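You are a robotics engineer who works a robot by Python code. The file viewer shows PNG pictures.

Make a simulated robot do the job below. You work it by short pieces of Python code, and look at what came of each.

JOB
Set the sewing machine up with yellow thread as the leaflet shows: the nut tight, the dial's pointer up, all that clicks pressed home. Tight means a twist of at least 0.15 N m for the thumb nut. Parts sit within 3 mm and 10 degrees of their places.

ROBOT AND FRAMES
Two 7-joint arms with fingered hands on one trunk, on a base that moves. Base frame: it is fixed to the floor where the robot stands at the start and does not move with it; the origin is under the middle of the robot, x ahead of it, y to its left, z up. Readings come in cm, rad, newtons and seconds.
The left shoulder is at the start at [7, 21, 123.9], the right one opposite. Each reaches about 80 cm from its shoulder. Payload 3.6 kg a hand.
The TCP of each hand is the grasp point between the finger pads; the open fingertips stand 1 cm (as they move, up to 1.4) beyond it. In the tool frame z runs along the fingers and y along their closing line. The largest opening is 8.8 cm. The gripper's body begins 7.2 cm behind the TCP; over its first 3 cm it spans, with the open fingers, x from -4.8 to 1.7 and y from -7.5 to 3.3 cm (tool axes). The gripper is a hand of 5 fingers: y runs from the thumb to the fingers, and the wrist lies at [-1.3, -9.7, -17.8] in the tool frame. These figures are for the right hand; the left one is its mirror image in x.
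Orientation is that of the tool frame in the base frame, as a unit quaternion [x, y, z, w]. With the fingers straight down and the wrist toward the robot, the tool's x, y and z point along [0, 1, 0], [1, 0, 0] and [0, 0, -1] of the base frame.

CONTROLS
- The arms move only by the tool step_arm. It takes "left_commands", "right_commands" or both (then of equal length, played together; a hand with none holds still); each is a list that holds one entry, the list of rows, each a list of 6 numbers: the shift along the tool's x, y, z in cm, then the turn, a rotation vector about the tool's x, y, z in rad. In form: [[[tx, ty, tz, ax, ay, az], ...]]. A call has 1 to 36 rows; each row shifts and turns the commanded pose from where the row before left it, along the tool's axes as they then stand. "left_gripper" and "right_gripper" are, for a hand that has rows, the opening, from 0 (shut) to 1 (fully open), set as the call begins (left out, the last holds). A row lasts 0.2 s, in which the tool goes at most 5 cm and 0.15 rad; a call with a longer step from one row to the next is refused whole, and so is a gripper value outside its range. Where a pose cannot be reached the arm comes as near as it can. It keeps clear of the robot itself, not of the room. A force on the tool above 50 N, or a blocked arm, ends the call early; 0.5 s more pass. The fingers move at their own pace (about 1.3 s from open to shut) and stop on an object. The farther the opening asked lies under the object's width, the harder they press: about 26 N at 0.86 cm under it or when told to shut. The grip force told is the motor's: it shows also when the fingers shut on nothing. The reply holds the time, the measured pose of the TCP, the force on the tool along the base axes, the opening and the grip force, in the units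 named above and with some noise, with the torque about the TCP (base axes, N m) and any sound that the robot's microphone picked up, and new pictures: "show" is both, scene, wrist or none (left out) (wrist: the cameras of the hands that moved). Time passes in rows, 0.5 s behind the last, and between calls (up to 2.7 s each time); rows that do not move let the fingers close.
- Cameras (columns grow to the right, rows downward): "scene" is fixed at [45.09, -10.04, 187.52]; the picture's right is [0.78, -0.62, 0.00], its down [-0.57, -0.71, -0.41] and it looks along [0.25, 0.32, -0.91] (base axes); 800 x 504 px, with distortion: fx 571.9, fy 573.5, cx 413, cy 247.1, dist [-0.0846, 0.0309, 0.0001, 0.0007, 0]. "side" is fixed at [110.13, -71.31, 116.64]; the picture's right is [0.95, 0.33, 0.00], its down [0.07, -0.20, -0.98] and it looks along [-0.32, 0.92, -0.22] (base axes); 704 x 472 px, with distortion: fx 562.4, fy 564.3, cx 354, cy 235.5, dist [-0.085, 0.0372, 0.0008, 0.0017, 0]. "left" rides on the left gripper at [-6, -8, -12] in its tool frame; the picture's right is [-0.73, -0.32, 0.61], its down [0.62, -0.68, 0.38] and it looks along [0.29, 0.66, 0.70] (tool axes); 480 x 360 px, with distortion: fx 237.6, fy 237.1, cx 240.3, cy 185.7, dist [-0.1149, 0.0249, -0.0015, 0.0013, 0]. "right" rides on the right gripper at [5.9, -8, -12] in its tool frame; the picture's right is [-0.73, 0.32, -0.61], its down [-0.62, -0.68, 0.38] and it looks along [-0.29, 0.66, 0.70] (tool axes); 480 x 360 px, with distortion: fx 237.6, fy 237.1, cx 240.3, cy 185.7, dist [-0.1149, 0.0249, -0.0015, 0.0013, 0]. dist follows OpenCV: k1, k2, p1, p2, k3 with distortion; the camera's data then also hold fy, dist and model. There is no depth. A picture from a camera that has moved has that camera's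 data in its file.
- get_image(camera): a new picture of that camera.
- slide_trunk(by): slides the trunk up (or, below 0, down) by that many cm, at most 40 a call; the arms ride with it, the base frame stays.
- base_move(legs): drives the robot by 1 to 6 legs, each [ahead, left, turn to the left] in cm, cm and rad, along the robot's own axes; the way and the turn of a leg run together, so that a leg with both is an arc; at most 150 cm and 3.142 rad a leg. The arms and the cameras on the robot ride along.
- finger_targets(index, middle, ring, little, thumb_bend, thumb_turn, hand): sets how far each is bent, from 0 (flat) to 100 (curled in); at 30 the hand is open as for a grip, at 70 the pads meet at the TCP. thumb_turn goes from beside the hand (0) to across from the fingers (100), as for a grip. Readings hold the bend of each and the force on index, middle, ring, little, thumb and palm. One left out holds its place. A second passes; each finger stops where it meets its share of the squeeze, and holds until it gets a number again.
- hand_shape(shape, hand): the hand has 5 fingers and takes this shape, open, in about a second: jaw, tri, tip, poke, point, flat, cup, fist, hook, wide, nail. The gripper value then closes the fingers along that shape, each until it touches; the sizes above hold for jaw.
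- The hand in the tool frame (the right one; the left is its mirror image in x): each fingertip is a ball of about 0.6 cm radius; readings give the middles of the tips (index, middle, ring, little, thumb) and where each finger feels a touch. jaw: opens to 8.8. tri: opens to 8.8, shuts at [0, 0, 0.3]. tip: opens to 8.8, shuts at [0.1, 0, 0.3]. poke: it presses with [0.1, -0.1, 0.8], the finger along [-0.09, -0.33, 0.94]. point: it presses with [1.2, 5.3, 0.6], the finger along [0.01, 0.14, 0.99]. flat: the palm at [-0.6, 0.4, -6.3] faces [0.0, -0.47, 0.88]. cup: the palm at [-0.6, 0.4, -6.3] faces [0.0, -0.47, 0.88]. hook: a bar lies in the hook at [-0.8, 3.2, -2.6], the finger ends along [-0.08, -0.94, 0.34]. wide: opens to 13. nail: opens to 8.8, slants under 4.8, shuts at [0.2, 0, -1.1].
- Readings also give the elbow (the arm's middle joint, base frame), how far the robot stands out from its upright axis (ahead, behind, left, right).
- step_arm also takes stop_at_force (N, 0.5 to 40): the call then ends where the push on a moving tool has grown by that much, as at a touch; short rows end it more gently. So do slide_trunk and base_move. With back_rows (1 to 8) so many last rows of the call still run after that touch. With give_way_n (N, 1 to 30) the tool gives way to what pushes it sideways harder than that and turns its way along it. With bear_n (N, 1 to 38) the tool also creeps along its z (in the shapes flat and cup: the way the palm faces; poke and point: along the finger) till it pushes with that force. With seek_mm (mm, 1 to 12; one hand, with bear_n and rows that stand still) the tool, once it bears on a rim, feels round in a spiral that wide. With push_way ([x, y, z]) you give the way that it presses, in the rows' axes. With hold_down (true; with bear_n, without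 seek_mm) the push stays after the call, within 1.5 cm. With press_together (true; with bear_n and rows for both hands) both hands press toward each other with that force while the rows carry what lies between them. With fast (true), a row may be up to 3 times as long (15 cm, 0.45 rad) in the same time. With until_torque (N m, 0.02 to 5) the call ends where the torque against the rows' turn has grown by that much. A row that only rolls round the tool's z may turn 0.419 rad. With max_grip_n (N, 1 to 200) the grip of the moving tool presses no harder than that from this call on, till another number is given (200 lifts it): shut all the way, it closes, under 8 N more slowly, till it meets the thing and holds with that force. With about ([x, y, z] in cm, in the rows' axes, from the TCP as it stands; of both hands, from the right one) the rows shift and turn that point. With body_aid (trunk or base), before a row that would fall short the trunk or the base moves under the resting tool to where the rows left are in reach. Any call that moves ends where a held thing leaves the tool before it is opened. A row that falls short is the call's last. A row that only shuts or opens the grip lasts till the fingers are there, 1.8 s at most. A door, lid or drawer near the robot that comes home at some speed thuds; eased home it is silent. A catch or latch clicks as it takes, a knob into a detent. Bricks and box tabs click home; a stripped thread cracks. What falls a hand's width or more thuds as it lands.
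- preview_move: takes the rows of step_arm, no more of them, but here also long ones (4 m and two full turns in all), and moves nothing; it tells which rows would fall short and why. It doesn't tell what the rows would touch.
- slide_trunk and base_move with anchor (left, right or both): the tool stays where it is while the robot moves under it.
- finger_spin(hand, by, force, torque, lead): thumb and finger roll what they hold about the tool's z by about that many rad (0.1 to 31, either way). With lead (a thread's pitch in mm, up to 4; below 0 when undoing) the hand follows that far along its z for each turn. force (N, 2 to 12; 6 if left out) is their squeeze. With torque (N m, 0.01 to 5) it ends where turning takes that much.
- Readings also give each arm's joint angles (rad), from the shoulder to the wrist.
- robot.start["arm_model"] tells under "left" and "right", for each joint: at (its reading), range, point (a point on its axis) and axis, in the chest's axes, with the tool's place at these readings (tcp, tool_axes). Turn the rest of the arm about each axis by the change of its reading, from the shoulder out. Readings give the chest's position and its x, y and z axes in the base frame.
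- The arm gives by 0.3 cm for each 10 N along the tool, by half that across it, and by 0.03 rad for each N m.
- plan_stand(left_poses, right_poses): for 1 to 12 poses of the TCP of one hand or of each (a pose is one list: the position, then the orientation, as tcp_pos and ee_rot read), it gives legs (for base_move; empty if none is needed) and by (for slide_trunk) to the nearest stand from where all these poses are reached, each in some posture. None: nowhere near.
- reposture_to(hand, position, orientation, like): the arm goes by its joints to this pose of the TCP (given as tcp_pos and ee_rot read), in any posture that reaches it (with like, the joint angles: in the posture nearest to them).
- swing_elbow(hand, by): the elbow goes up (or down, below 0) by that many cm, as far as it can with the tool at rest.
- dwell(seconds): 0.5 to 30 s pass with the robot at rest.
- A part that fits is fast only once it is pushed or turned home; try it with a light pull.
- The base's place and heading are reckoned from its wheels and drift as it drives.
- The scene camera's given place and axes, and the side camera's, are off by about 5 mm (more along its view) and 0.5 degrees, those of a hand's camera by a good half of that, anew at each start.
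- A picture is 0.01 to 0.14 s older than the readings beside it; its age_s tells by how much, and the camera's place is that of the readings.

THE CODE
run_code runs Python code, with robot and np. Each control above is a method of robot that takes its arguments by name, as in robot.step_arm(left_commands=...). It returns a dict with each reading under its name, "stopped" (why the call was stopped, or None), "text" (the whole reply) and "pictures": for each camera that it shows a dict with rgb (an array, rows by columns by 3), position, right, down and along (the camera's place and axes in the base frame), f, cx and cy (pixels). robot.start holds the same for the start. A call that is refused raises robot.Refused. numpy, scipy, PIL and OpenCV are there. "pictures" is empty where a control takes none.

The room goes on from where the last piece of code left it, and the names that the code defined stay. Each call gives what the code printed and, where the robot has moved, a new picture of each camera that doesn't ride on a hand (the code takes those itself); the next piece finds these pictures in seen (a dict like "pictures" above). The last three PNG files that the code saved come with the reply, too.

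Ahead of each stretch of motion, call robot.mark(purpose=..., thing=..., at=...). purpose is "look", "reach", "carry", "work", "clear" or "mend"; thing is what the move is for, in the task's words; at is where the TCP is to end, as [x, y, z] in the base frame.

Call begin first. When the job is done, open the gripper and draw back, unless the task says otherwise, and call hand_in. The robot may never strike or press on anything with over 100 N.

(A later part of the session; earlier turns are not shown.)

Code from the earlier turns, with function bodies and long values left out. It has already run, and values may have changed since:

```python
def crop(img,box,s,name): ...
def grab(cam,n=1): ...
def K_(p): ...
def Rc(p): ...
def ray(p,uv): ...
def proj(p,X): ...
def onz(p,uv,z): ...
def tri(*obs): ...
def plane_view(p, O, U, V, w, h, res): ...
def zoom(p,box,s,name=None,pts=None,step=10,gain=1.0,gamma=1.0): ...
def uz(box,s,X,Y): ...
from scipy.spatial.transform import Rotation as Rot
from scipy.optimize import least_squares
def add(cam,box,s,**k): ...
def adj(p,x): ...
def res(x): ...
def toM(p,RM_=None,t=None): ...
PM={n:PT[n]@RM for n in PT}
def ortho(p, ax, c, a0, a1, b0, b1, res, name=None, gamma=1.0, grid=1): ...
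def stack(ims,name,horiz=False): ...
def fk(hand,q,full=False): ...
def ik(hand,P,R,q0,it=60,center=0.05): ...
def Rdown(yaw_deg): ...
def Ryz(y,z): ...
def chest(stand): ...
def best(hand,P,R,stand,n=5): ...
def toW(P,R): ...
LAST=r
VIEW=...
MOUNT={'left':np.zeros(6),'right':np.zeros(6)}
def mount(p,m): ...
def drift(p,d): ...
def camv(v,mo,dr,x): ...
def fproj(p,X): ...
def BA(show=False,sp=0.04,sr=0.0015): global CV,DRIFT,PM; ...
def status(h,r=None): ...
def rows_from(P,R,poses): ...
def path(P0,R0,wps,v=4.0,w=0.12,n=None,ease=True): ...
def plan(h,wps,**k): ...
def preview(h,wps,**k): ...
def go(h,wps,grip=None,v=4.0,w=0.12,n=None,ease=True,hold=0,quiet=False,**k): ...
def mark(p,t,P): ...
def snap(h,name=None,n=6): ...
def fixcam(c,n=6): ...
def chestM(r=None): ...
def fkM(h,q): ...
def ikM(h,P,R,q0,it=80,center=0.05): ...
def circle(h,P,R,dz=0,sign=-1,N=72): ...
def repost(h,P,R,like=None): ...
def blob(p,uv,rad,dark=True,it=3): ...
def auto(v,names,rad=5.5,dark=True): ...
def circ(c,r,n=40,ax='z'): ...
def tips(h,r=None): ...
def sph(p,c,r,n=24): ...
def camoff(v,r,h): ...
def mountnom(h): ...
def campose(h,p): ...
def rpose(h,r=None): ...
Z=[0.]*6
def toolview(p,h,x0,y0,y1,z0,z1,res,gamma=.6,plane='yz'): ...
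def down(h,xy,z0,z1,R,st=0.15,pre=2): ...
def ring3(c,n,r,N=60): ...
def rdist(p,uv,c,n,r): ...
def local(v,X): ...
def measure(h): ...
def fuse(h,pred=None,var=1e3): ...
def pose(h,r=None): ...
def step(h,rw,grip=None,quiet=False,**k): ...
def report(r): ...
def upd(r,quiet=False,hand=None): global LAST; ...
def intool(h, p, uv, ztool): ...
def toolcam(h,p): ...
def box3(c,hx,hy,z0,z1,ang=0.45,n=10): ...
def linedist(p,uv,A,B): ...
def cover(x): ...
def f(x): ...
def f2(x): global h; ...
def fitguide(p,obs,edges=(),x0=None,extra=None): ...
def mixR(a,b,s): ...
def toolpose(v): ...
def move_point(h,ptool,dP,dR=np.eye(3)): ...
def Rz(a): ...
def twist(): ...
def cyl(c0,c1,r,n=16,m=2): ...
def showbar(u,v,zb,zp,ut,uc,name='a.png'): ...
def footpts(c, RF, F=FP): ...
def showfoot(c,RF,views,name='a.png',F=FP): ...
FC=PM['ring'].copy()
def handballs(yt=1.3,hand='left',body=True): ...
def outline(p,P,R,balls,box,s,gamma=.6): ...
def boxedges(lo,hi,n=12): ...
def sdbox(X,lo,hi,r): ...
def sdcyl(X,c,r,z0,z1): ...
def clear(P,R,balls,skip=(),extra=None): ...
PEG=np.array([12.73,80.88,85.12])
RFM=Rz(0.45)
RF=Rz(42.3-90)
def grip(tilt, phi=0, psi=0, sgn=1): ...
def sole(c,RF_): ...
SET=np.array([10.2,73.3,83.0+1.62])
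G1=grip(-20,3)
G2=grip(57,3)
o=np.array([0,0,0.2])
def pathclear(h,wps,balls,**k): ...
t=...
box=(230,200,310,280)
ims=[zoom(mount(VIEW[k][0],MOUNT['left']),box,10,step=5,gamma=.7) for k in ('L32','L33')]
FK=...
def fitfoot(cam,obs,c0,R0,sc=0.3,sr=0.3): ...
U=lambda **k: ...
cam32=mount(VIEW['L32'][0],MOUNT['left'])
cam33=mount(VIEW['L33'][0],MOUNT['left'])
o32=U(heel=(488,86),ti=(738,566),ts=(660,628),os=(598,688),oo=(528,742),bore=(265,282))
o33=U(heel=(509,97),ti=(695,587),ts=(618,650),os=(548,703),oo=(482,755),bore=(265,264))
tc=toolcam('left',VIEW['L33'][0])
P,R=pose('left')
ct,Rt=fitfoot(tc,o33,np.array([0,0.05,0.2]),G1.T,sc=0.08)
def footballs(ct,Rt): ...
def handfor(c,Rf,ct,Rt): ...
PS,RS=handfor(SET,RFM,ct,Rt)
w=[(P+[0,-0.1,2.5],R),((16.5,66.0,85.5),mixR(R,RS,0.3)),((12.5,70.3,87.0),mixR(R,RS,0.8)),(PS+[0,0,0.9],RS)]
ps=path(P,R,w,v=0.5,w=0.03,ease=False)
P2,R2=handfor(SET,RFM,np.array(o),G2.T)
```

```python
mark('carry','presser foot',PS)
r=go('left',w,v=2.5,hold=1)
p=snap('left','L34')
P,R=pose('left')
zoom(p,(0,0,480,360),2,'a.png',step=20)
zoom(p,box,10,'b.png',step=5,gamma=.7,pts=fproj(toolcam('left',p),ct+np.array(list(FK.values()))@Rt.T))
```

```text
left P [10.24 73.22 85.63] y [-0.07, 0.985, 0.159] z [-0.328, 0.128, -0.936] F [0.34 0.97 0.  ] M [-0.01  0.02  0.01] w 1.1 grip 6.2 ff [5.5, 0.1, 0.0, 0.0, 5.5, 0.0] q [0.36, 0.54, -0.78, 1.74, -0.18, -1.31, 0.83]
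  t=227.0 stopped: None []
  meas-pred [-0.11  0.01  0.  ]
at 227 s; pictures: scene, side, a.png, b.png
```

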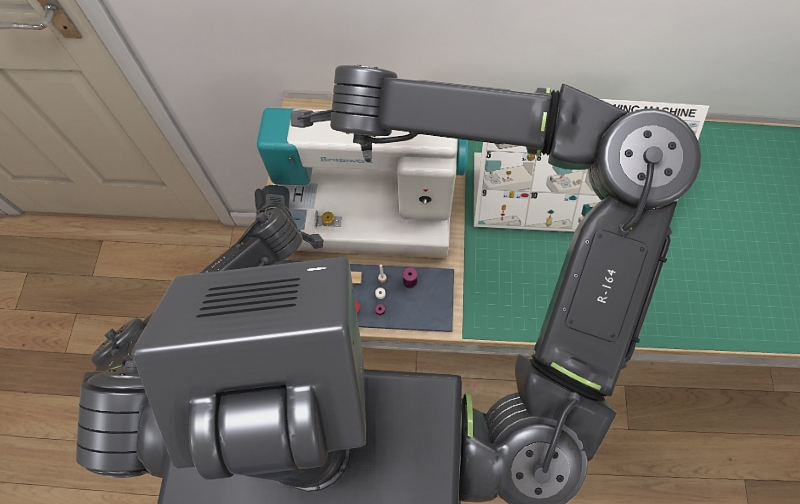

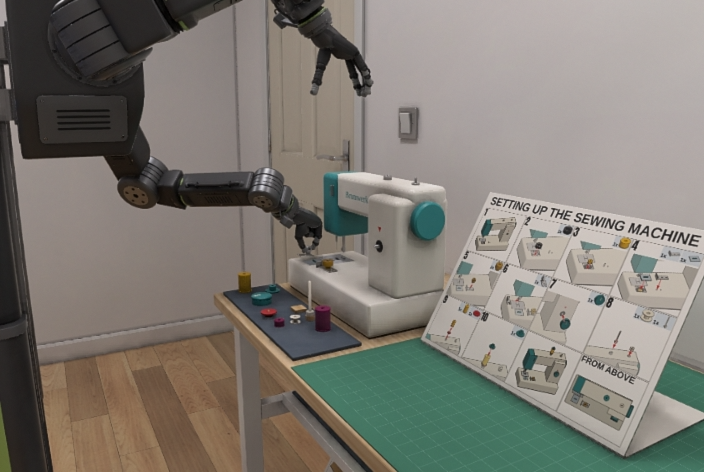

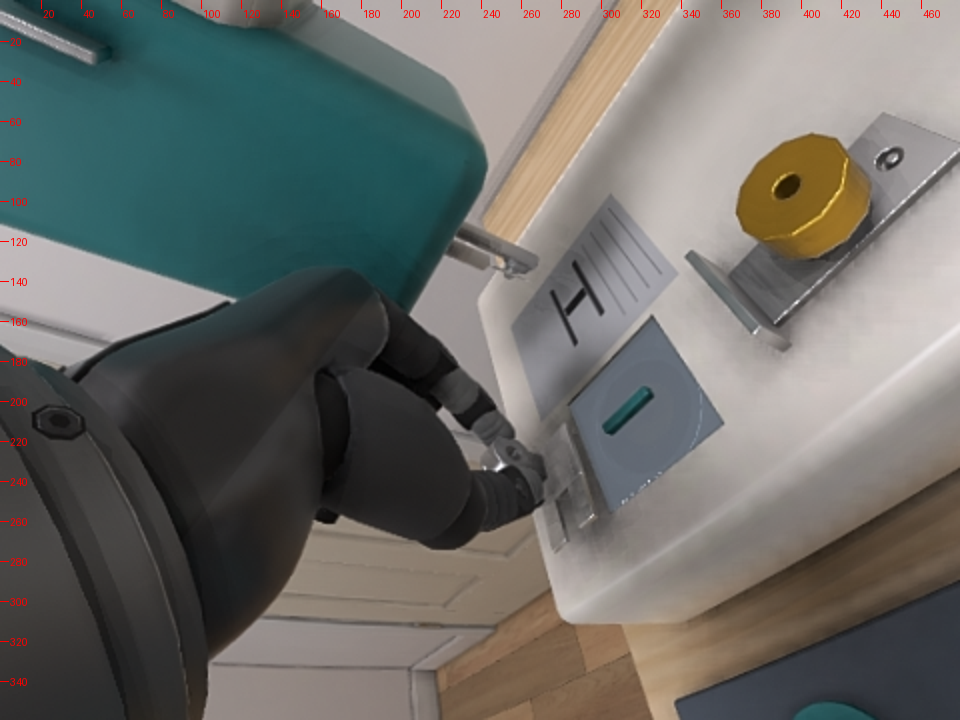

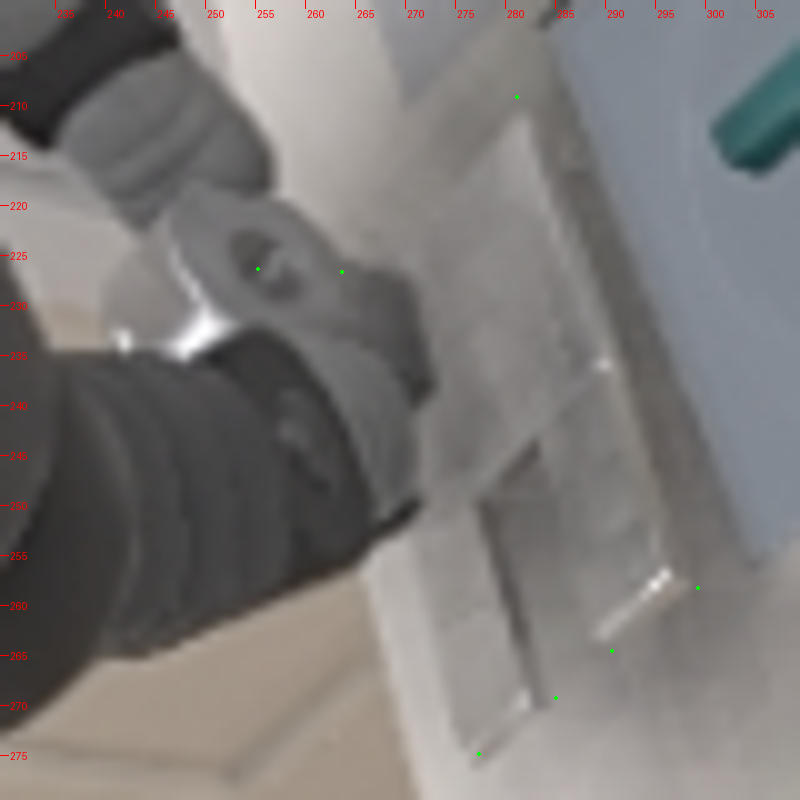

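```python
o34=U(heel=(522,112),ti=(678,580),ts=(603,640),os=(540,706),oo=(473,765),bore=(266,266))
ct2,Rt2=fitfoot(tc,o34,ct,Rt,sc=0.05,sr=0.1)
print(ct2,P+R@ct2); print(np.degrees(Rot.from_matrix(RFM.T@R@Rt2).as_rotvec()))
print({k:v.round(2).tolist() for k,v in PM.items()})
ortho(p,2,83.0,6,24,67,85,0.025,'a.png',0.8,1)
```

```text
d [ 0.   -0.03  0.02] rot(deg) in foot frame [-5.22 -0.87  2.56] res px [ 0.4 -0.3  0.4 -0.2 -0.4  0.7  0.4 -0.6 -0.5 -0.3 -0.6  0.5] sd [0.02 0.03 0.04] [0.87 1.3  0.72]
[0.09 0.04 0.18] [10.09 73.27 85.49]
[-5.3  -0.64  2.83]
{'matBL': [6.22, 66.49, 76.58], 'matFL': [6.31, 53.05, 76.57], 'cap': [11.47, 63.38, 78.07], 'yspool': [8.46, 57.72, 80.93], 'nut': [12.64, 56.39, 78.51], 'ybob': [22.41, 55.21, 77.92], 'dial': [18.03, 58.33, 78.38], 'ptr_in': [17.98, 58.17, 78.46], 'ptr_out': [18.29, 56.4, 78.63], 'matBR': [47.06, 66.79, 76.57], 'matFR': [47.18, 53.37, 76.57], 'felt': [26.72, 56.69, 78.01], 'pintop': [32.36, 63.36, 84.72], 'wbob': [32.19, 60.19, 77.92], 'pspool': [38.05, 63.39, 80.94], 'pbob': [32.41, 56.74, 77.92], 'case': [36.62, 56.77, 78.17], 'gh1': [42.94, 59.66, 77.0], 'gh2': [42.86, 57.86, 77.0], 'rib': [27.03, 63.34, 78.24], 'tri': [40.31, 74.43, 95.48], 'disc': [40.31, 74.4, 92.16], 'H': [13.59, 79.06, 82.97], 'npFL': [9.89, 75.83, 82.97], 'npFR': [17.33, 75.87, 82.97], 'npBR': [17.27, 81.82, 82.97], 'wFL': [11.37, 70.92, 82.96], 'wFR': [15.95, 70.93, 82.97], 'wBL': [11.34, 75.48, 82.97], 'wBR': [15.9, 75.52, 82.97], 'lpin': [22.61, 73.07, 83.07], 'sock': [31.05, 81.97, 104.27], 'lTL': [50.98, 91.99, 102.63], 'lBL': [51.16, 76.93, 76.67], 'lBR': [93.19, 77.34, 76.67], 'cBR': [29.21, 65.52, 77.81], 'cFR': [29.25, 61.12, 77.81], 'cFL': [24.84, 61.08, 77.81], 'cBL': [24.82, 65.48, 77.82], 'fenceR': [44.72, 62.15, 78.08], 'fenceL':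 [41.4, 62.27, 78.09], 'gFL': [41.72, 57.07, 76.99], 'gFR': [43.94, 57.02, 76.99], 'toeA': [15.54, 63.5, 76.89], 'toeB': [16.89, 62.02, 76.88], 'heelB': [19.62, 64.49, 76.98], 'notch': [17.33, 63.79, 76.88], 'ring': [17.83, 65.27, 78.3], 'studtop': [20.81, 73.05, 84.47], 'studbase': [20.81, 73.05, 82.97]}
Traceback (most recent call last):
  File "code93", line 5, in <module>
    ortho(p,2,83.0,6,24,67,85,0.025,'a.png',0.8,1)
    ~~~~~^^^^^^^^^^^^^^^^^^^^^^^^^^^^^^^^^^^^^^^^^
  File "code8", line 13, in ortho
    a=plane_view(p,O,U,V,a1-a0,b1-b0,res)
                   ^
UnboundLocalError: cannot access local variable 'O' where it is not associated with a value
at 227 s; pictures: none, as the robot has not moved
```

```python
SET=np.array([9.75,73.3,84.6])
ct,Rt=ct2,Rt2
PS,RS=handfor(SET,RFM,ct,Rt)
print(PS,clear(PS,RS,handballs(1.3))[:2], clear(PS,RS,handballs(1.8),extra=sole(SET,RFM))[:2])
rows=down('left',PS[:2],PS[2]+0.45,PS[2]-0.3,RS,st=0.12,pre=2)
mark('carry','presser foot',PS)
r=step('left',rows,stop_at_force=1.5)
p=snap('left','L35')
P,R=pose('left')
zoom(p,box,10,'b.png',step=5,gamma=.7,pts=fproj(tc,ct+np.array(list(FK.values()))@Rt.T))
print(P+R@ct)
```

```text
[ 9.9  73.23 84.73] (np.float64(0.3520004121810487), 'bed') (np.float64(-0.05275576748997679), 'sole')
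left P [ 9.87 73.12 84.62] y [-0.017, 0.968, 0.25] z [-0.332, 0.231, -0.915] F [0.16 0.27 0.6 ] M [ 0.03 -0.01  0.02] w 1.1 grip 6.2 ff [5.7, 0.0, 0.1, 0.0, 5.5, 0.1] q [0.32, 0.58, -0.82, 1.74, -0.28, -1.19, 0.92]
  t=229.5 stopped: stopped in row 9 (left hand): the force on the tool changed by as much as was asked; the commanded pose now lies on the row's line, as far along as the tool got []
  meas-pred [-0.03 -0.11  0.2 ]
[ 9.72 73.19 84.5 ]
at 229 s; pictures: scene, side, b.png
```

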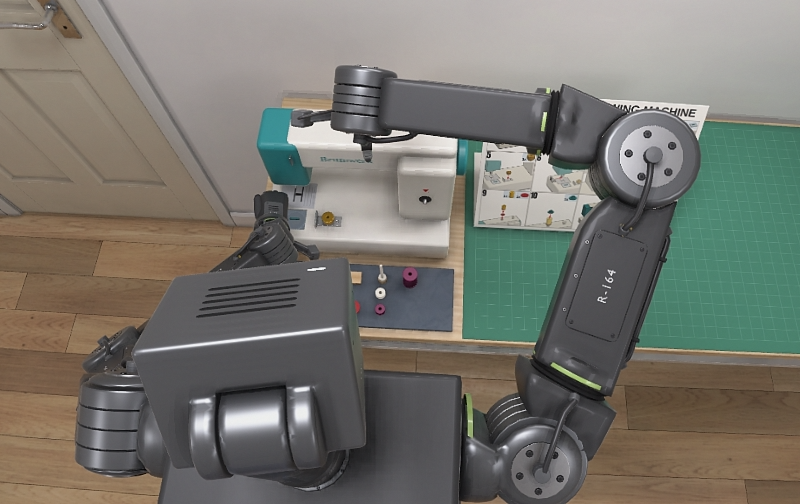

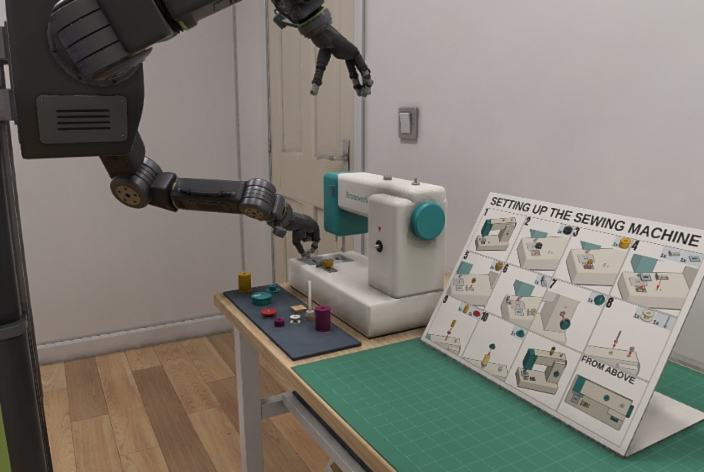

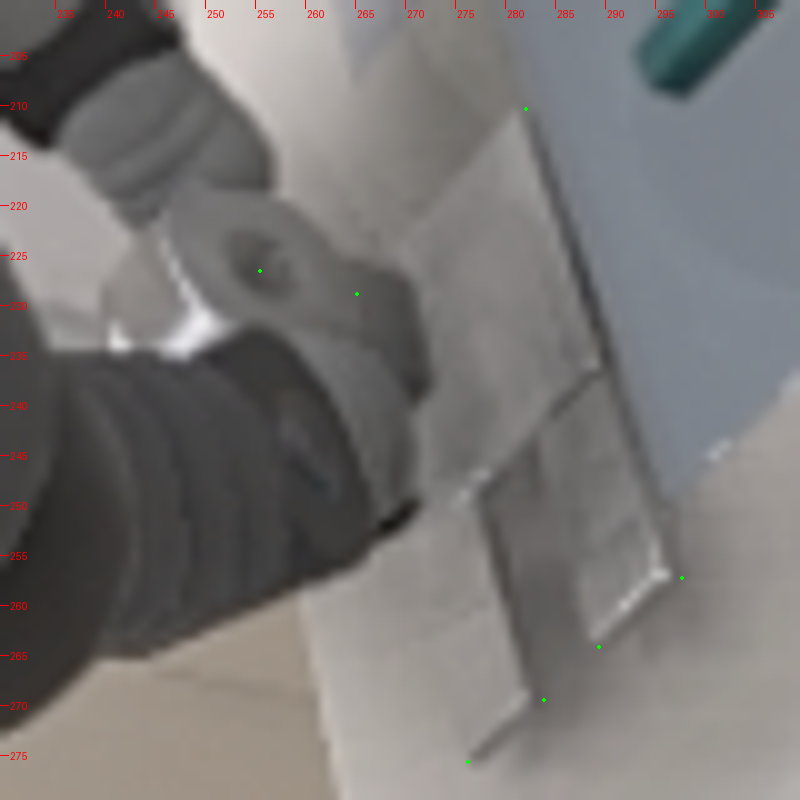

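```python
D=Rt@G1; print('roll in tool frame',np.degrees(Rot.from_matrix(D).as_rotvec()))
def hb2(yi=1.15,yth=1.05):
    b=handballs((yi+yth)/2); return b
SETm=P+R@ct; SETm[2]=84.58
def ringob(c,Rf):
    def f(X):
        Y=(X-c)@Rf; d=np.c_[np.hypot(Y[:,1],Y[:,2])-0.7,np.abs(Y[:,0])-0.4]
        return np.minimum(d.max(1),0)+np.linalg.norm(np.maximum(d,0),axis=1)
    return {'ring':f}
for tilt in (50,57,64):
  for name,Gx,Dx in (('nominal',grip(tilt,3),np.eye(3)),('rolled',grip(tilt,3),D),('pre+rolled',grip(tilt,3)@D,D),('pre,no roll',grip(tilt,3)@D,np.eye(3)),('half',grip(tilt,3)@mixR(np.eye(3),D,.5),D)):
    ot=np.array([-0.05,0.05,0.22])+Gx.T@np.array([0.12,0,0])
    Pa,Ra=handfor(SETm,RFM,ot,Gx.T); Pb,Rb=handfor(PEG,RFM,ot,Dx@Gx.T)
    ca=clear(Pa,Ra,handballs(1.7),extra=sole(SETm,RFM)); cb=clear(Pb,Rb,handballs(1.15))
    print(tilt,name,'set',{k:round(float(v),2) for k,v in ca[2].items() if v<1.2},'peg',{k:round(float(v),2) for k,v in cb[2].items() if v<1.5})
```

```text
roll in tool frame [10.57  0.91  4.45]
50 nominal set {'bed': 0.64, 'sole': 0.38} peg {'head': 0.19, 'bed': 1.21, 'needle': 0.46, 'bar': 0.46}
50 rolled set {'bed': 0.64, 'sole': 0.38} peg {'head': 0.53, 'bed': 1.14, 'needle': 0.3, 'bar': 0.33}
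50 pre+rolled set {'bed': 0.76, 'sole': 0.53} peg {'head': 0.19, 'bed': 1.21, 'needle': 0.45, 'bar': 0.44}
50 pre,no roll set {'bed': 0.76, 'sole': 0.53} peg {'head': -0.23, 'bed': 1.29, 'needle': 0.61, 'bar': 0.31}
50 half set {'bed': 0.7, 'sole': 0.44} peg {'head': 0.37, 'bed': 1.17, 'needle': 0.39, 'bar': 0.41}
57 nominal set {'bed': 0.65, 'sole': 0.39} peg {'head': 0.77, 'bed': 0.88, 'needle': 0.45, 'bar': 0.45}
57 rolled set {'bed': 0.65, 'sole': 0.39} peg {'head': 1.12, 'bed': 0.8, 'needle': 0.32, 'bar': 0.32}
57 pre+rolled set {'bed': 0.72, 'sole': 0.49} peg {'head': 0.77, 'bed': 0.87, 'needle': 0.44, 'bar': 0.43}
57 pre,no roll set {'bed': 0.72, 'sole': 0.49} peg {'head': 0.34, 'bed': 0.87, 'needle': 0.62, 'bar': 0.3}
57 half set {'bed': 0.68, 'sole': 0.43} peg {'head': 0.95, 'bed': 0.85, 'needle': 0.37, 'bar': 0.41}
64 nominal set {'bed': 0.65, 'sole': 0.39} peg {'head': 1.32, 'bed': 0.25, 'needle': 0.44, 'bar': 0.44}
64 rolled set {'bed': 0.65, 'sole': 0.39} peg {'bed': 0.17, 'needle': 0.29, 'bar': 0.32}
64 pre+rolled set {'bed': 0.68, 'sole': 0.45} peg {'head': 1.32, 'bed': 0.25, 'needle': 0.43, 'bar': 0.42}
64 pre,no roll set {'bed': 0.68, 'sole': 0.45} peg {'head': 0.9, 'bed': 0.27, 'needle': 0.63, 'bar': 0.29}
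64 half set {'bed': 0.66, 'sole': 0.41} peg {'bed': 0.22, 'needle': 0.35, 'bar': 0.4}
at 229 s; pictures: none, as the robot has not moved
```

```python
Gx=grip(57,3)@mixR(np.eye(3),D,.5)
ot=np.array([-0.05,0.05,0.22])+Gx.T@np.array([0.08,0,0])
Pa,Ra=handfor(SETm,RFM,ot,Gx.T)
P,R=pose('left')
w=[]
for s in np.linspace(0,1,9)[1:]:
    Rm_=mixR(R,Ra,s); oo=ct*(1-s)+ot*s
    w.append((SETm-Rm_@oo+[0,0,0.15*np.sin(np.pi*s**0.6)],Rm_))
ps=path(P,R,w,v=0.5,w=0.05,ease=False)
ex={**sole(SETm,RFM),**ringob(SETm,RFM)}
for a,b in ps[::3]:
    c=clear(a,b,handballs(1.85),extra=ex); print({k:round(float(v),2) for k,v in c[2].items() if v<1.2})
preview('left',w)
print(Pa,Ra, len(plan('left',w,v=2,w=0.12)))
```

```text
{'bed': 0.21, 'sole': -0.05, 'ring': 0.5}
{'bed': 0.42, 'sole': 0.16, 'ring': 0.51}
{'bed': 0.51, 'sole': 0.25, 'ring': 0.51}
{'bed': 0.58, 'sole': 0.32, 'ring': 0.51}
{'bed': 0.64, 'sole': 0.38, 'ring': 0.5}
{'bed': 0.67, 'sole': 0.41, 'ring': 0.49}
{'bed': 0.69, 'sole': 0.43, 'ring': 0.48}
{'bed': 0.7, 'sole': 0.44, 'ring': 0.48}
{'bed': 0.69, 'sole': 0.43, 'ring': 0.47}
{'bed': 0.68, 'sole': 0.42, 'ring': 0.47}
14 rows: every row is in reach
left fingertips at the last pose, as now bent (base frame): [[56.6, 49.2, 84.5], [52.3, 51.7, 86.8], [51.3, 52.5, 85.9], [50.7, 53.0, 85.3], [55.0, 47.8, 84.5]]
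[ 9.43 73.15 84.66] [[-0.55  0.09  0.83]
 [ 0.08  1.   -0.06]
 [-0.83  0.03 -0.55]] 14
at 229 s; pictures: scene, side
```

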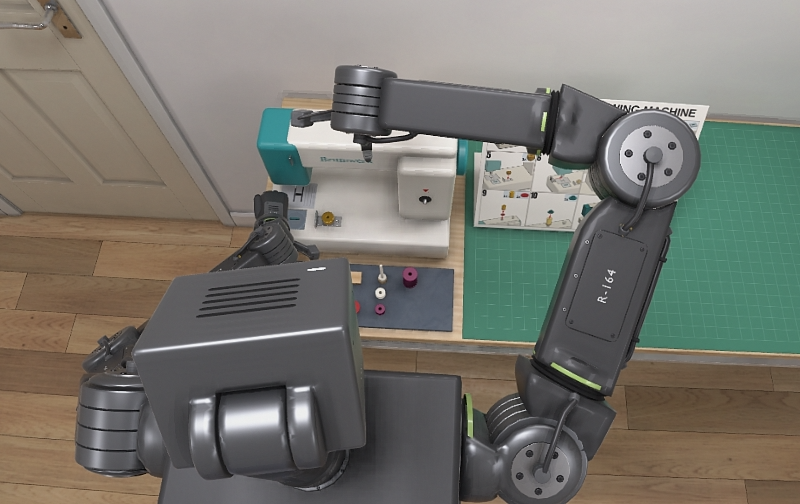

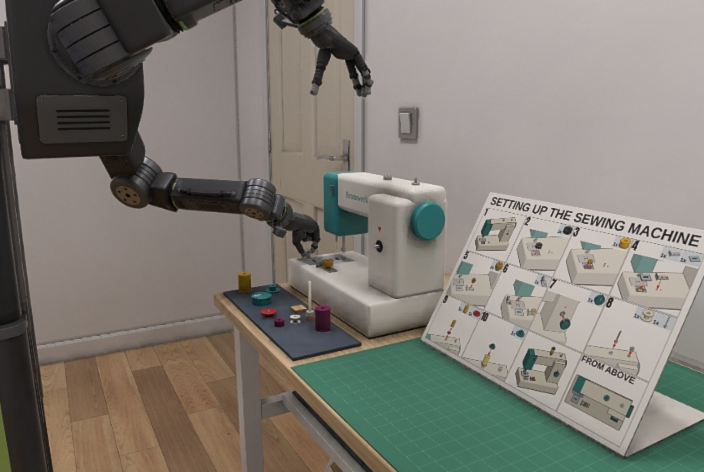

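```python
w=[(P+[0,-0.1,0.9],mixR(R,Ra,0.08)),(P+[-0.4,-0.2,2.1],mixR(R,Ra,0.35)),(Pa-1.6*Ra[:,2]+[0,-0.1,0.9],mixR(R,Ra,0.75)),(Pa-1.8*Ra[:,2],Ra)]
ps=path(P,R,w,v=0.5,w=0.05,ease=False)
for a,b in ps[::3]:
    c=clear(a,b,handballs(1.9),extra=ex); print({k:round(float(v),2) for k,v in c[2].items() if v<1.2})
mark('clear','presser foot',P)
r=step('left',[Z],grip=0.3)
p=snap('left','L36')
zoom(p,box,10,'b.png',step=5,gamma=.7,pts=fproj(tc,ct+np.array(list(FK.values()))@Rt.T))
```

```text
{'bed': 0.57, 'sole': 0.31, 'ring': 0.56}
{'ring': 0.75}
{'ring': 1.05}
{}
{}
{}
{}
{}
{}
{'ring': 1.13}
left P [ 9.87 73.11 84.62] y [-0.017, 0.968, 0.249] z [-0.332, 0.23, -0.915] F [1.06 1.07 1.1 ] M [-0.04 -0.01 -0.02] w 2.86 grip 0.0 ff [0.1, 0.1, 0.0, 0.0, 0.8, 0.1] q [0.31, 0.57, -0.8, 1.74, -0.29, -1.18, 0.9]
  t=231.2 stopped: None []
  meas-pred [-0.01 -0.01  0.01]
at 231 s; pictures: scene, side, b.png
```

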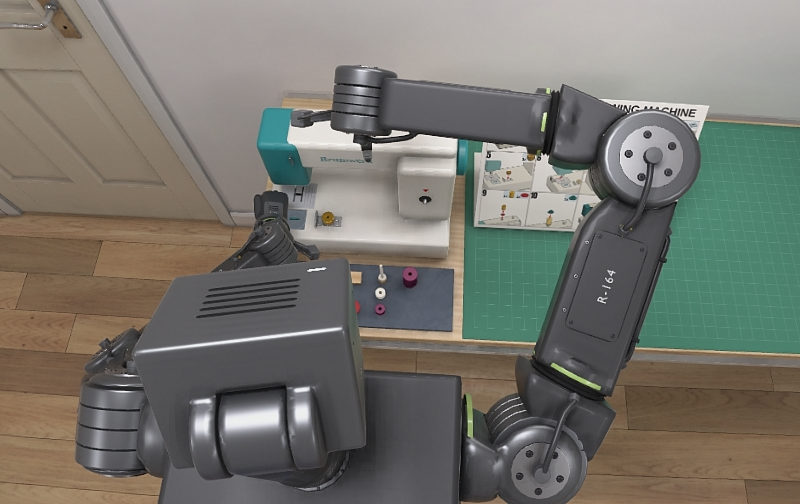

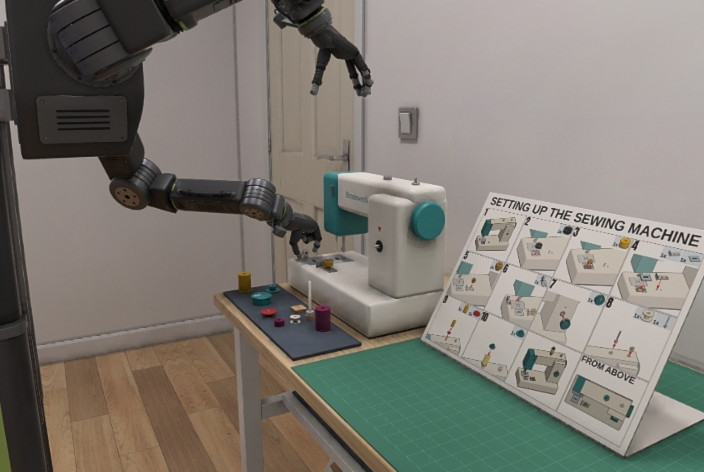

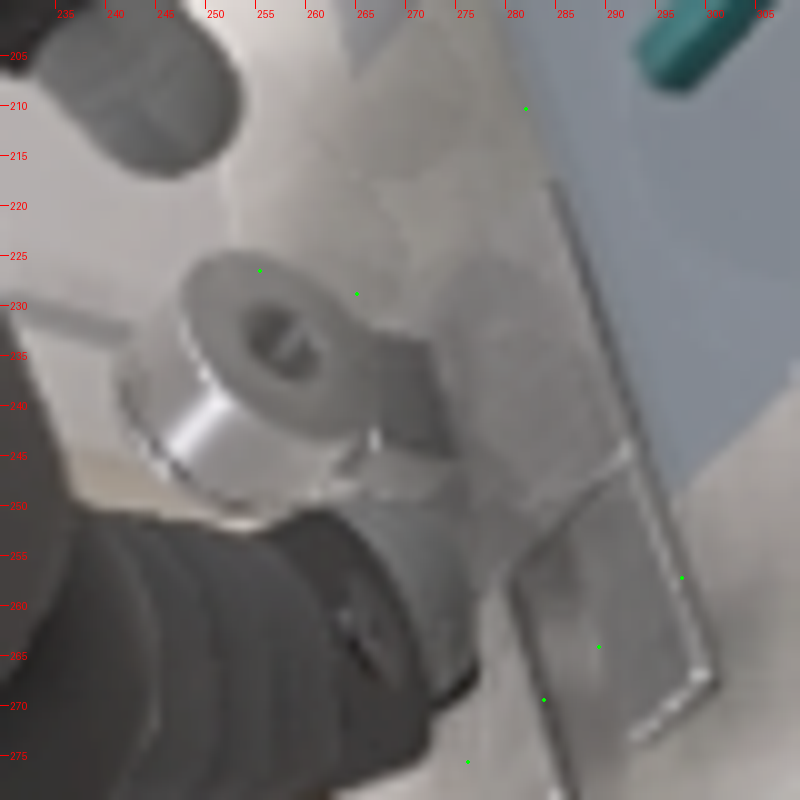

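```python
box2=(230,205,310,290)
zoom(p,box2,10,'b.png',step=5,gamma=.9)
o36=U(heel=(552,180),ti=(716,682),ts=(634,742),bore=(281,343))
c36,R36=fitfoot(p,o36,SETm+[0,-0.6,0],RFM,sc=0.15,sr=0.03); print(c36)
print(tips('left')[[0,4]])
```

```text
d [-0.01 -0.03 -0.15] rot(deg) in foot frame [ 0.12  0.6  -0.47] res px [ 0.1 -0.2  0.3 -0.4 -0.3  0.4 -0.2  0.2] sd [0.07 0.07 0.07] [0.95 1.3  0.79]
[ 9.71 72.56 84.43]
[[ 9.73 75.05 84.81]
 [ 9.72 70.95 83.84]]
at 231 s; pictures: b.png
```

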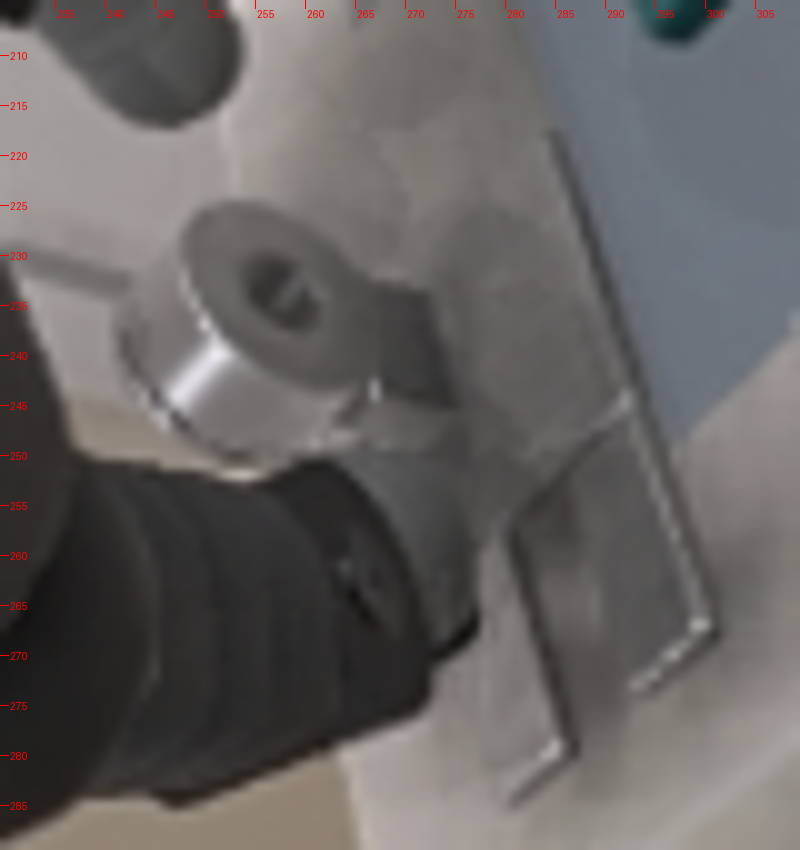

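```python
SETm=np.array([9.73,72.55,84.52])
ex={**sole(SETm,RFM),**ringob(SETm,RFM)}
Pa,Ra=handfor(SETm,RFM,ot,Gx.T)
P,R=pose('left')
w=[(P+[0,-0.03,0.3],R),(P+[0,-0.45,1.1],mixR(R,Ra,0.08)),(P+[-0.4,-0.7,2.2],mixR(R,Ra,0.35)),(Pa-1.6*Ra[:,2]+[0,-0.1,0.9],mixR(R,Ra,0.75)),(Pa-1.8*Ra[:,2],Ra)]
ps=path(P,R,w,v=0.3,w=0.05,ease=False)
for a,b in ps[:14]:
    c=clear(a,b,handballs(2.0),extra=ex); print({k:round(float(v),2) for k,v in c[2].items() if v<1.2})
rows=plan('left',w,v=0.9,w=0.12); print(len(rows)); print(np.round(rows[:4],2))
mark('reach','presser foot',Pa)
r=step('left',rows+[Z])
p=snap('left','L37')
zoom(p,(0,0,480,360),2,'a.png',step=20)
showfoot(SETm,RFM,[p],'b.png')
```

```text
{'bed': 0.37, 'sole': 0.17, 'ring': 0.04}
{'bed': 0.66, 'sole': 0.46, 'ring': 0.1}
{'bed': 0.92, 'sole': 0.72, 'ring': 0.27}
{'bed': 1.19, 'sole': 0.99, 'ring': 0.46}
{'ring': 0.58}
{'ring': 0.72}
{'ring': 0.86}
{'ring': 1.0}
{'ring': 1.12}
{}
{}
{}
{}
{}
14
[[ 0.1   0.05 -0.28  0.   -0.    0.  ]
 [ 0.2  -0.13 -0.56  0.01 -0.07  0.  ]
 [ 0.19 -0.09 -0.59  0.02 -0.11  0.  ]
 [ 0.19  0.   -0.44  0.02 -0.11  0.  ]]
left P [ 8.02 72.61 85.56] y [0.094, 0.995, 0.037] z [0.833, -0.058, -0.551] F [-0.22  1.01  0.5 ] M [ 0.07 -0.    0.  ] w 2.68 grip 0.1 ff [0.0, 0.1, 0.0, 0.0, 0.1, 0.0] q [0.32, 0.74, -0.54, 1.18, 2.13, -0.77, -0.44]
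  t=234.7 stopped: None []
  meas-pred [ 0.09 -0.01 -0.04]
at 235 s; pictures: scene, side, a.png, b.png
```

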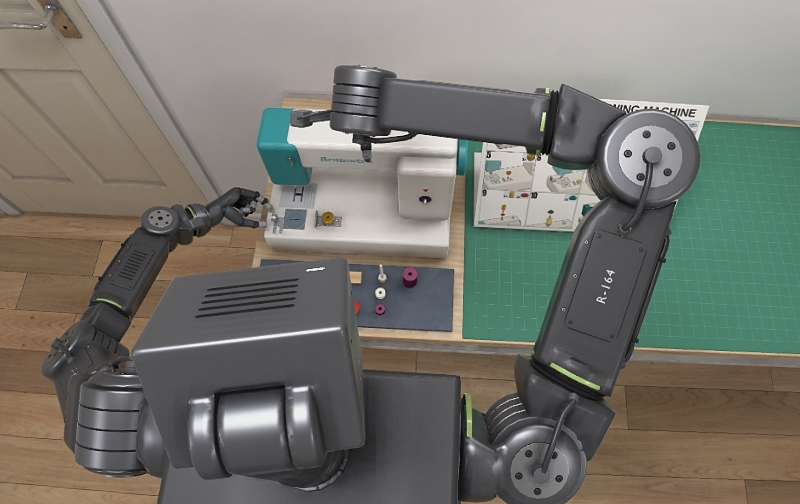

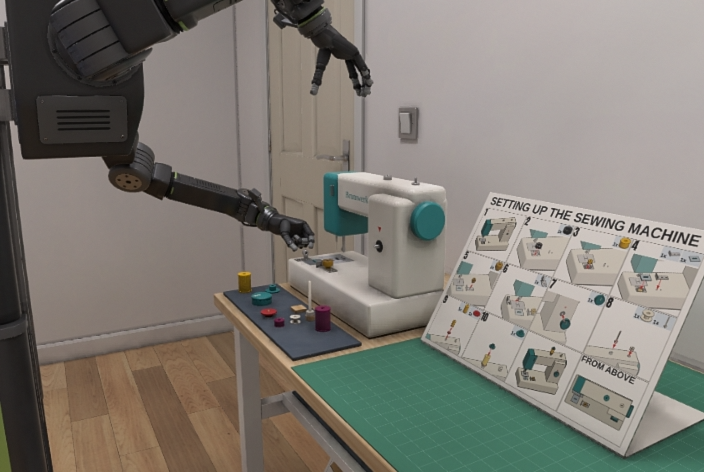

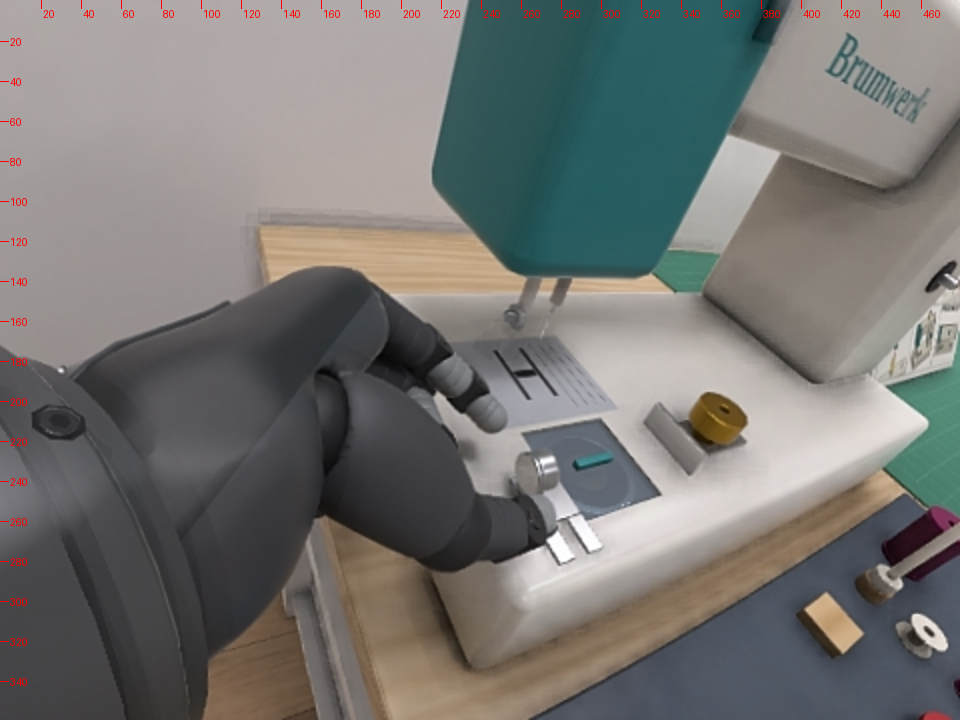

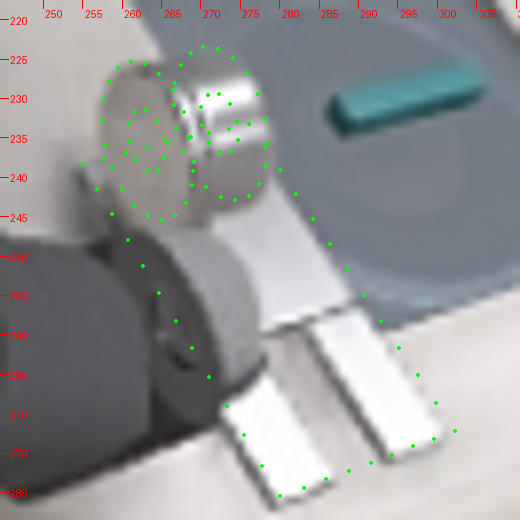

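```python
box3=(220,130,340,290)
names=['H','npFR','npBR','wFR','wBL','wBR','npFL']
zoom(p,box3,7,'a.png',pts=fproj(p,np.array([PM[n] for n in names])),step=10)
u,v,zb,zp,ut,uc=13.55,80.88,84.5,85.12,12.57,13.15
pts=np.r_[cyl((u,v,zb),(u,v,zb+2.5),.33),cyl((ut,v,zp),(uc,v,zp),.25,12),ring3((uc,v,zp),(1,0,0),.5,20)]
box4=(243,135,293,180)
stack([zoom(p,box4,14,step=5),zoom(p,box4,14,pts=fproj(p,pts),step=5)],'b.png',True)
```

```text
at 235 s; pictures: a.png, b.png
```

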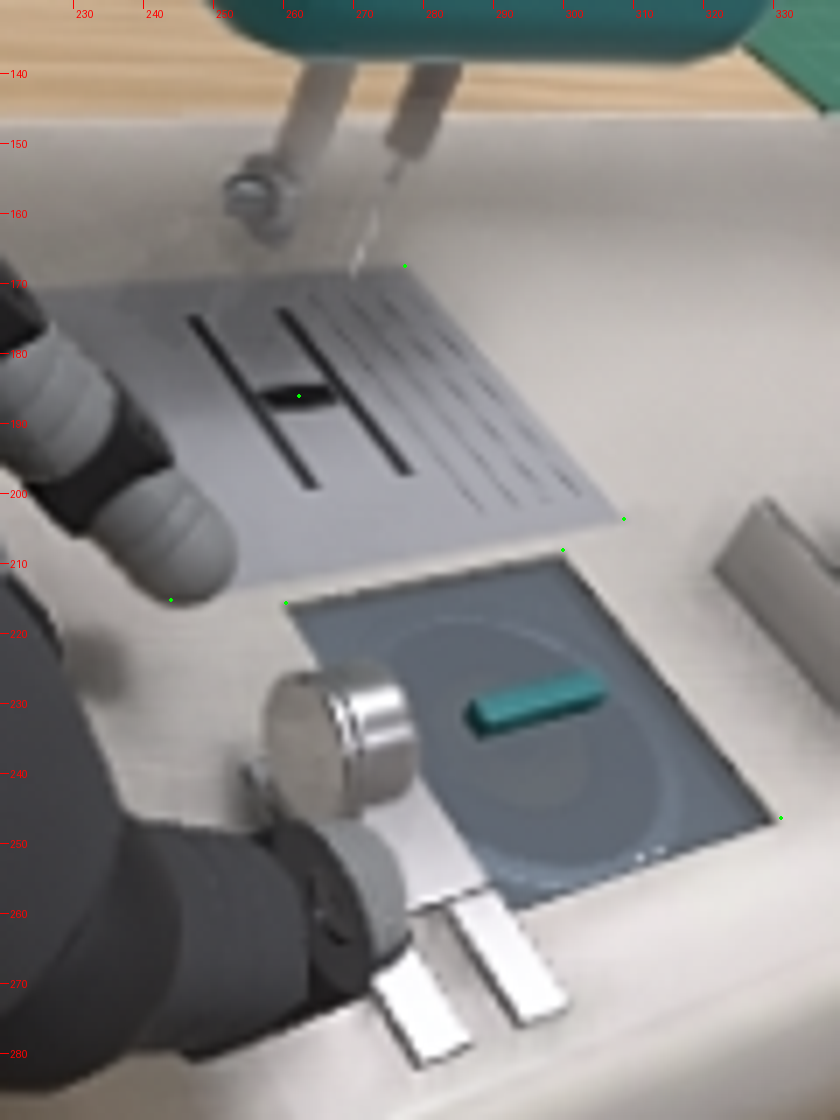

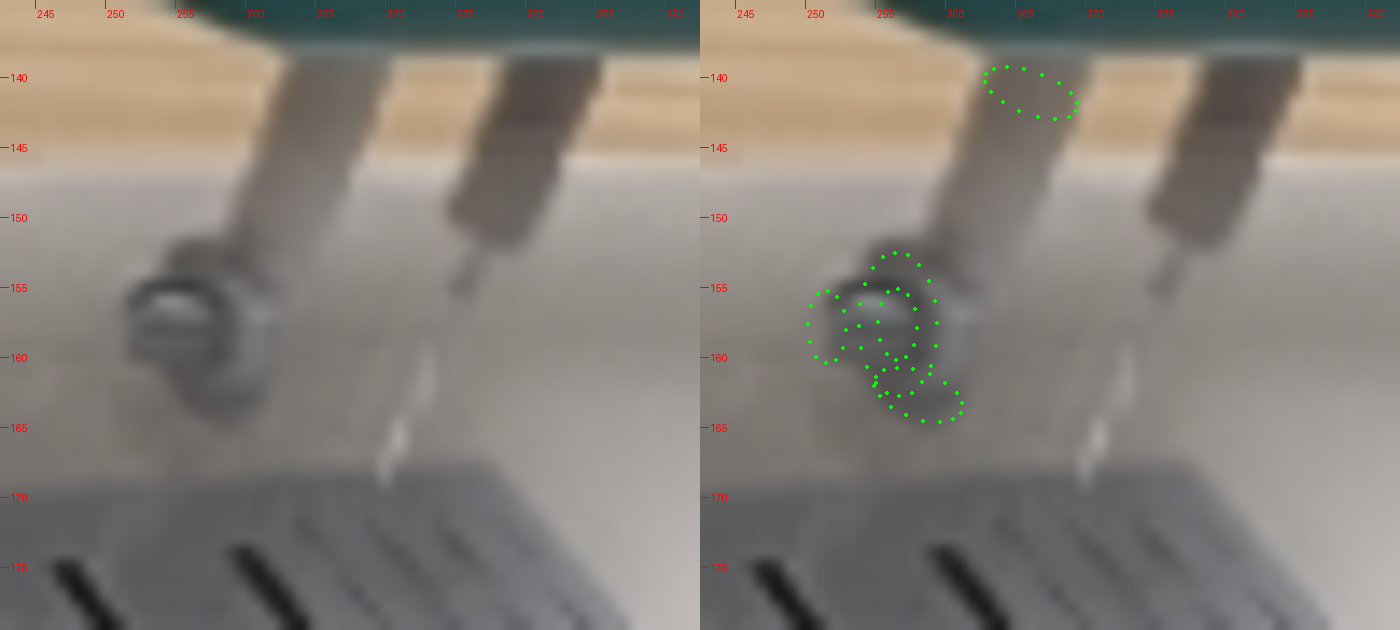

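```python
FK['outer']=(-0.42,0,0)
o37={n:uz(box3,7,*v) for n,v in dict(ti=(570,1002),ts=(520,1024),os=(473,1042),oo=(420,1064),outer=(305,747)).items()}
c37,R37=fitfoot(p,o37,SETm,RFM,sc=0.1,sr=0.03); print(c37)
P,R=pose('left'); print(P, rpose('left',LAST)[0], toolpose('L37')[0])
Pa,Ra=handfor(c37,R37,ot,Gx.T); print(Pa)
ex={**sole(c37,R37),**ringob(c37,R37)}
c=clear(Pa,Ra,handballs(1.9),extra=ex); print({k:round(float(v),2) for k,v in c[2].items() if v<1.2})
t=np.array(LAST['left_fingertips'])[[0,4]]; print(t, (Pa+t@Ra.T-c37)@R37)
print((Pa+np.array([[-0.09,1.17,0.3],[-0.03,-1.03,0.15]])@Ra.T-c37)@R37)
```

```text
d [-0.01 -0.03 -0.04] rot(deg) in foot frame [1.68 0.45 0.51] res px [ 0.1  0.4 -0.1 -0.   0.3 -0.  -0.1 -0.3 -0.3 -0.1] sd [0.06 0.04 0.07] [1.19 1.23 0.88]
[ 9.72 72.52 84.48]
Traceback (most recent call last):
  File "code101", line 4, in <module>
    P,R=pose('left'); print(P, rpose('left',LAST)[0], toolpose('L37')[0])
                                                      ~~~~~~~~^^^^^^^
  File "code59", line 10, in toolpose
    R=Rc(CV[v]).T@Rc(q); return CV[v]['position']-R@q['position'],R
         ~~^^^
KeyError: 'L37'
at 235 s; pictures: none, as the robot has not moved
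```

```python
P,R=pose('left'); print(P, rpose('left',LAST)[0])
Pa,Ra=handfor(c37,RFM,ot,Gx.T); print(Pa)
ex={**sole(c37,RFM),**ringob(c37,RFM)}
c=clear(Pa,Ra,handballs(1.9),extra=ex); print({k:round(float(v),2) for k,v in c[2].items() if v<1.2})
t=np.array(LAST['left_fingertips'])[[0,4]]; print(t, (Pa+t@Ra.T-c37)@RFM)
print((Pa+np.array([[-0.09,1.17,0.3],[-0.03,-1.03,0.15]])@Ra.T-c37)@RFM)
print('tool pose implied by the picture', p['position']-R@tc['position'])
```

```text
[ 8.02 72.61 85.56] [ 8.   72.68 85.6 ]
[ 9.43 72.49 84.56]
{'bed': 0.57, 'sole': 0.42, 'ring': 0.52}
[[ 0.    1.92  0.24]
 [ 0.03 -1.95  0.29]] [[ 0.09  1.86  0.01]
 [-0.26 -1.99 -0.17]]
[[ 0.12  1.11  0.03]
 [-0.26 -1.07 -0.01]]
tool pose implied by the picture [ 8.04 72.54 85.5 ]
at 235 s; pictures: none, as the robot has not moved
```

```python
ti_,tt_=np.array([-0.07,1.17,0.3]),np.array([-0.02,-1.03,0.17])
d=(ti_-tt_)/np.linalg.norm(ti_-tt_); Rc_=Rot.align_vectors([[0,1,0]],[d])[0].as_matrix()
Gx=grip(57,0)@Rc_
ot=(ti_+tt_)/2+Gx.T@np.array([0.06,0,0])
Pa,Ra=handfor(c37,RFM,ot,Gx.T); print(Pa,Ra)
print((Pa+np.array([ti_,tt_])@Ra.T-c37)@RFM)
c=clear(Pa,Ra,handballs(1.9),extra=ex); print({k:round(float(v),2) for k,v in c[2].items() if v<1.2})
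Pa=Pa+(P-(p['position']-R@tc['position']))*0.7
mark('reach','presser foot',Pa)
r=go('left',[(Pa+[0,0,0.03],Ra)],v=0.7,hold=1)
p=snap('left','L38')
showfoot(c37,RFM,[p],'b.png')
zoom(p,(215,190,315,290),8,'a.png',step=5)
```

```text
[ 9.45 72.44 84.57] [[-0.54 -0.07  0.84]
 [-0.03  1.    0.07]
 [-0.84  0.01 -0.54]]
[[-0.06  1.1   0.  ]
 [-0.06 -1.1   0.  ]]
{'bed': 0.63, 'sole': 0.47, 'ring': 0.51}
left P [ 9.43 72.54 84.54] y [-0.07, 0.998, 0.012] z [0.836, 0.065, -0.545] F [-0.53  0.6  -0.4 ] M [ 0.01 -0.01  0.01] w 2.68 grip 0.1 ff [0.0, 0.1, 0.0, 0.1, 0.0, 0.2] q [0.25, 0.76, -0.58, 1.32, 2.1, -0.5, -0.3]
  t=236.3 stopped: None []
  meas-pred [-0.    0.11 -0.16]
at 236 s; pictures: scene, side, b.png, a.png
```

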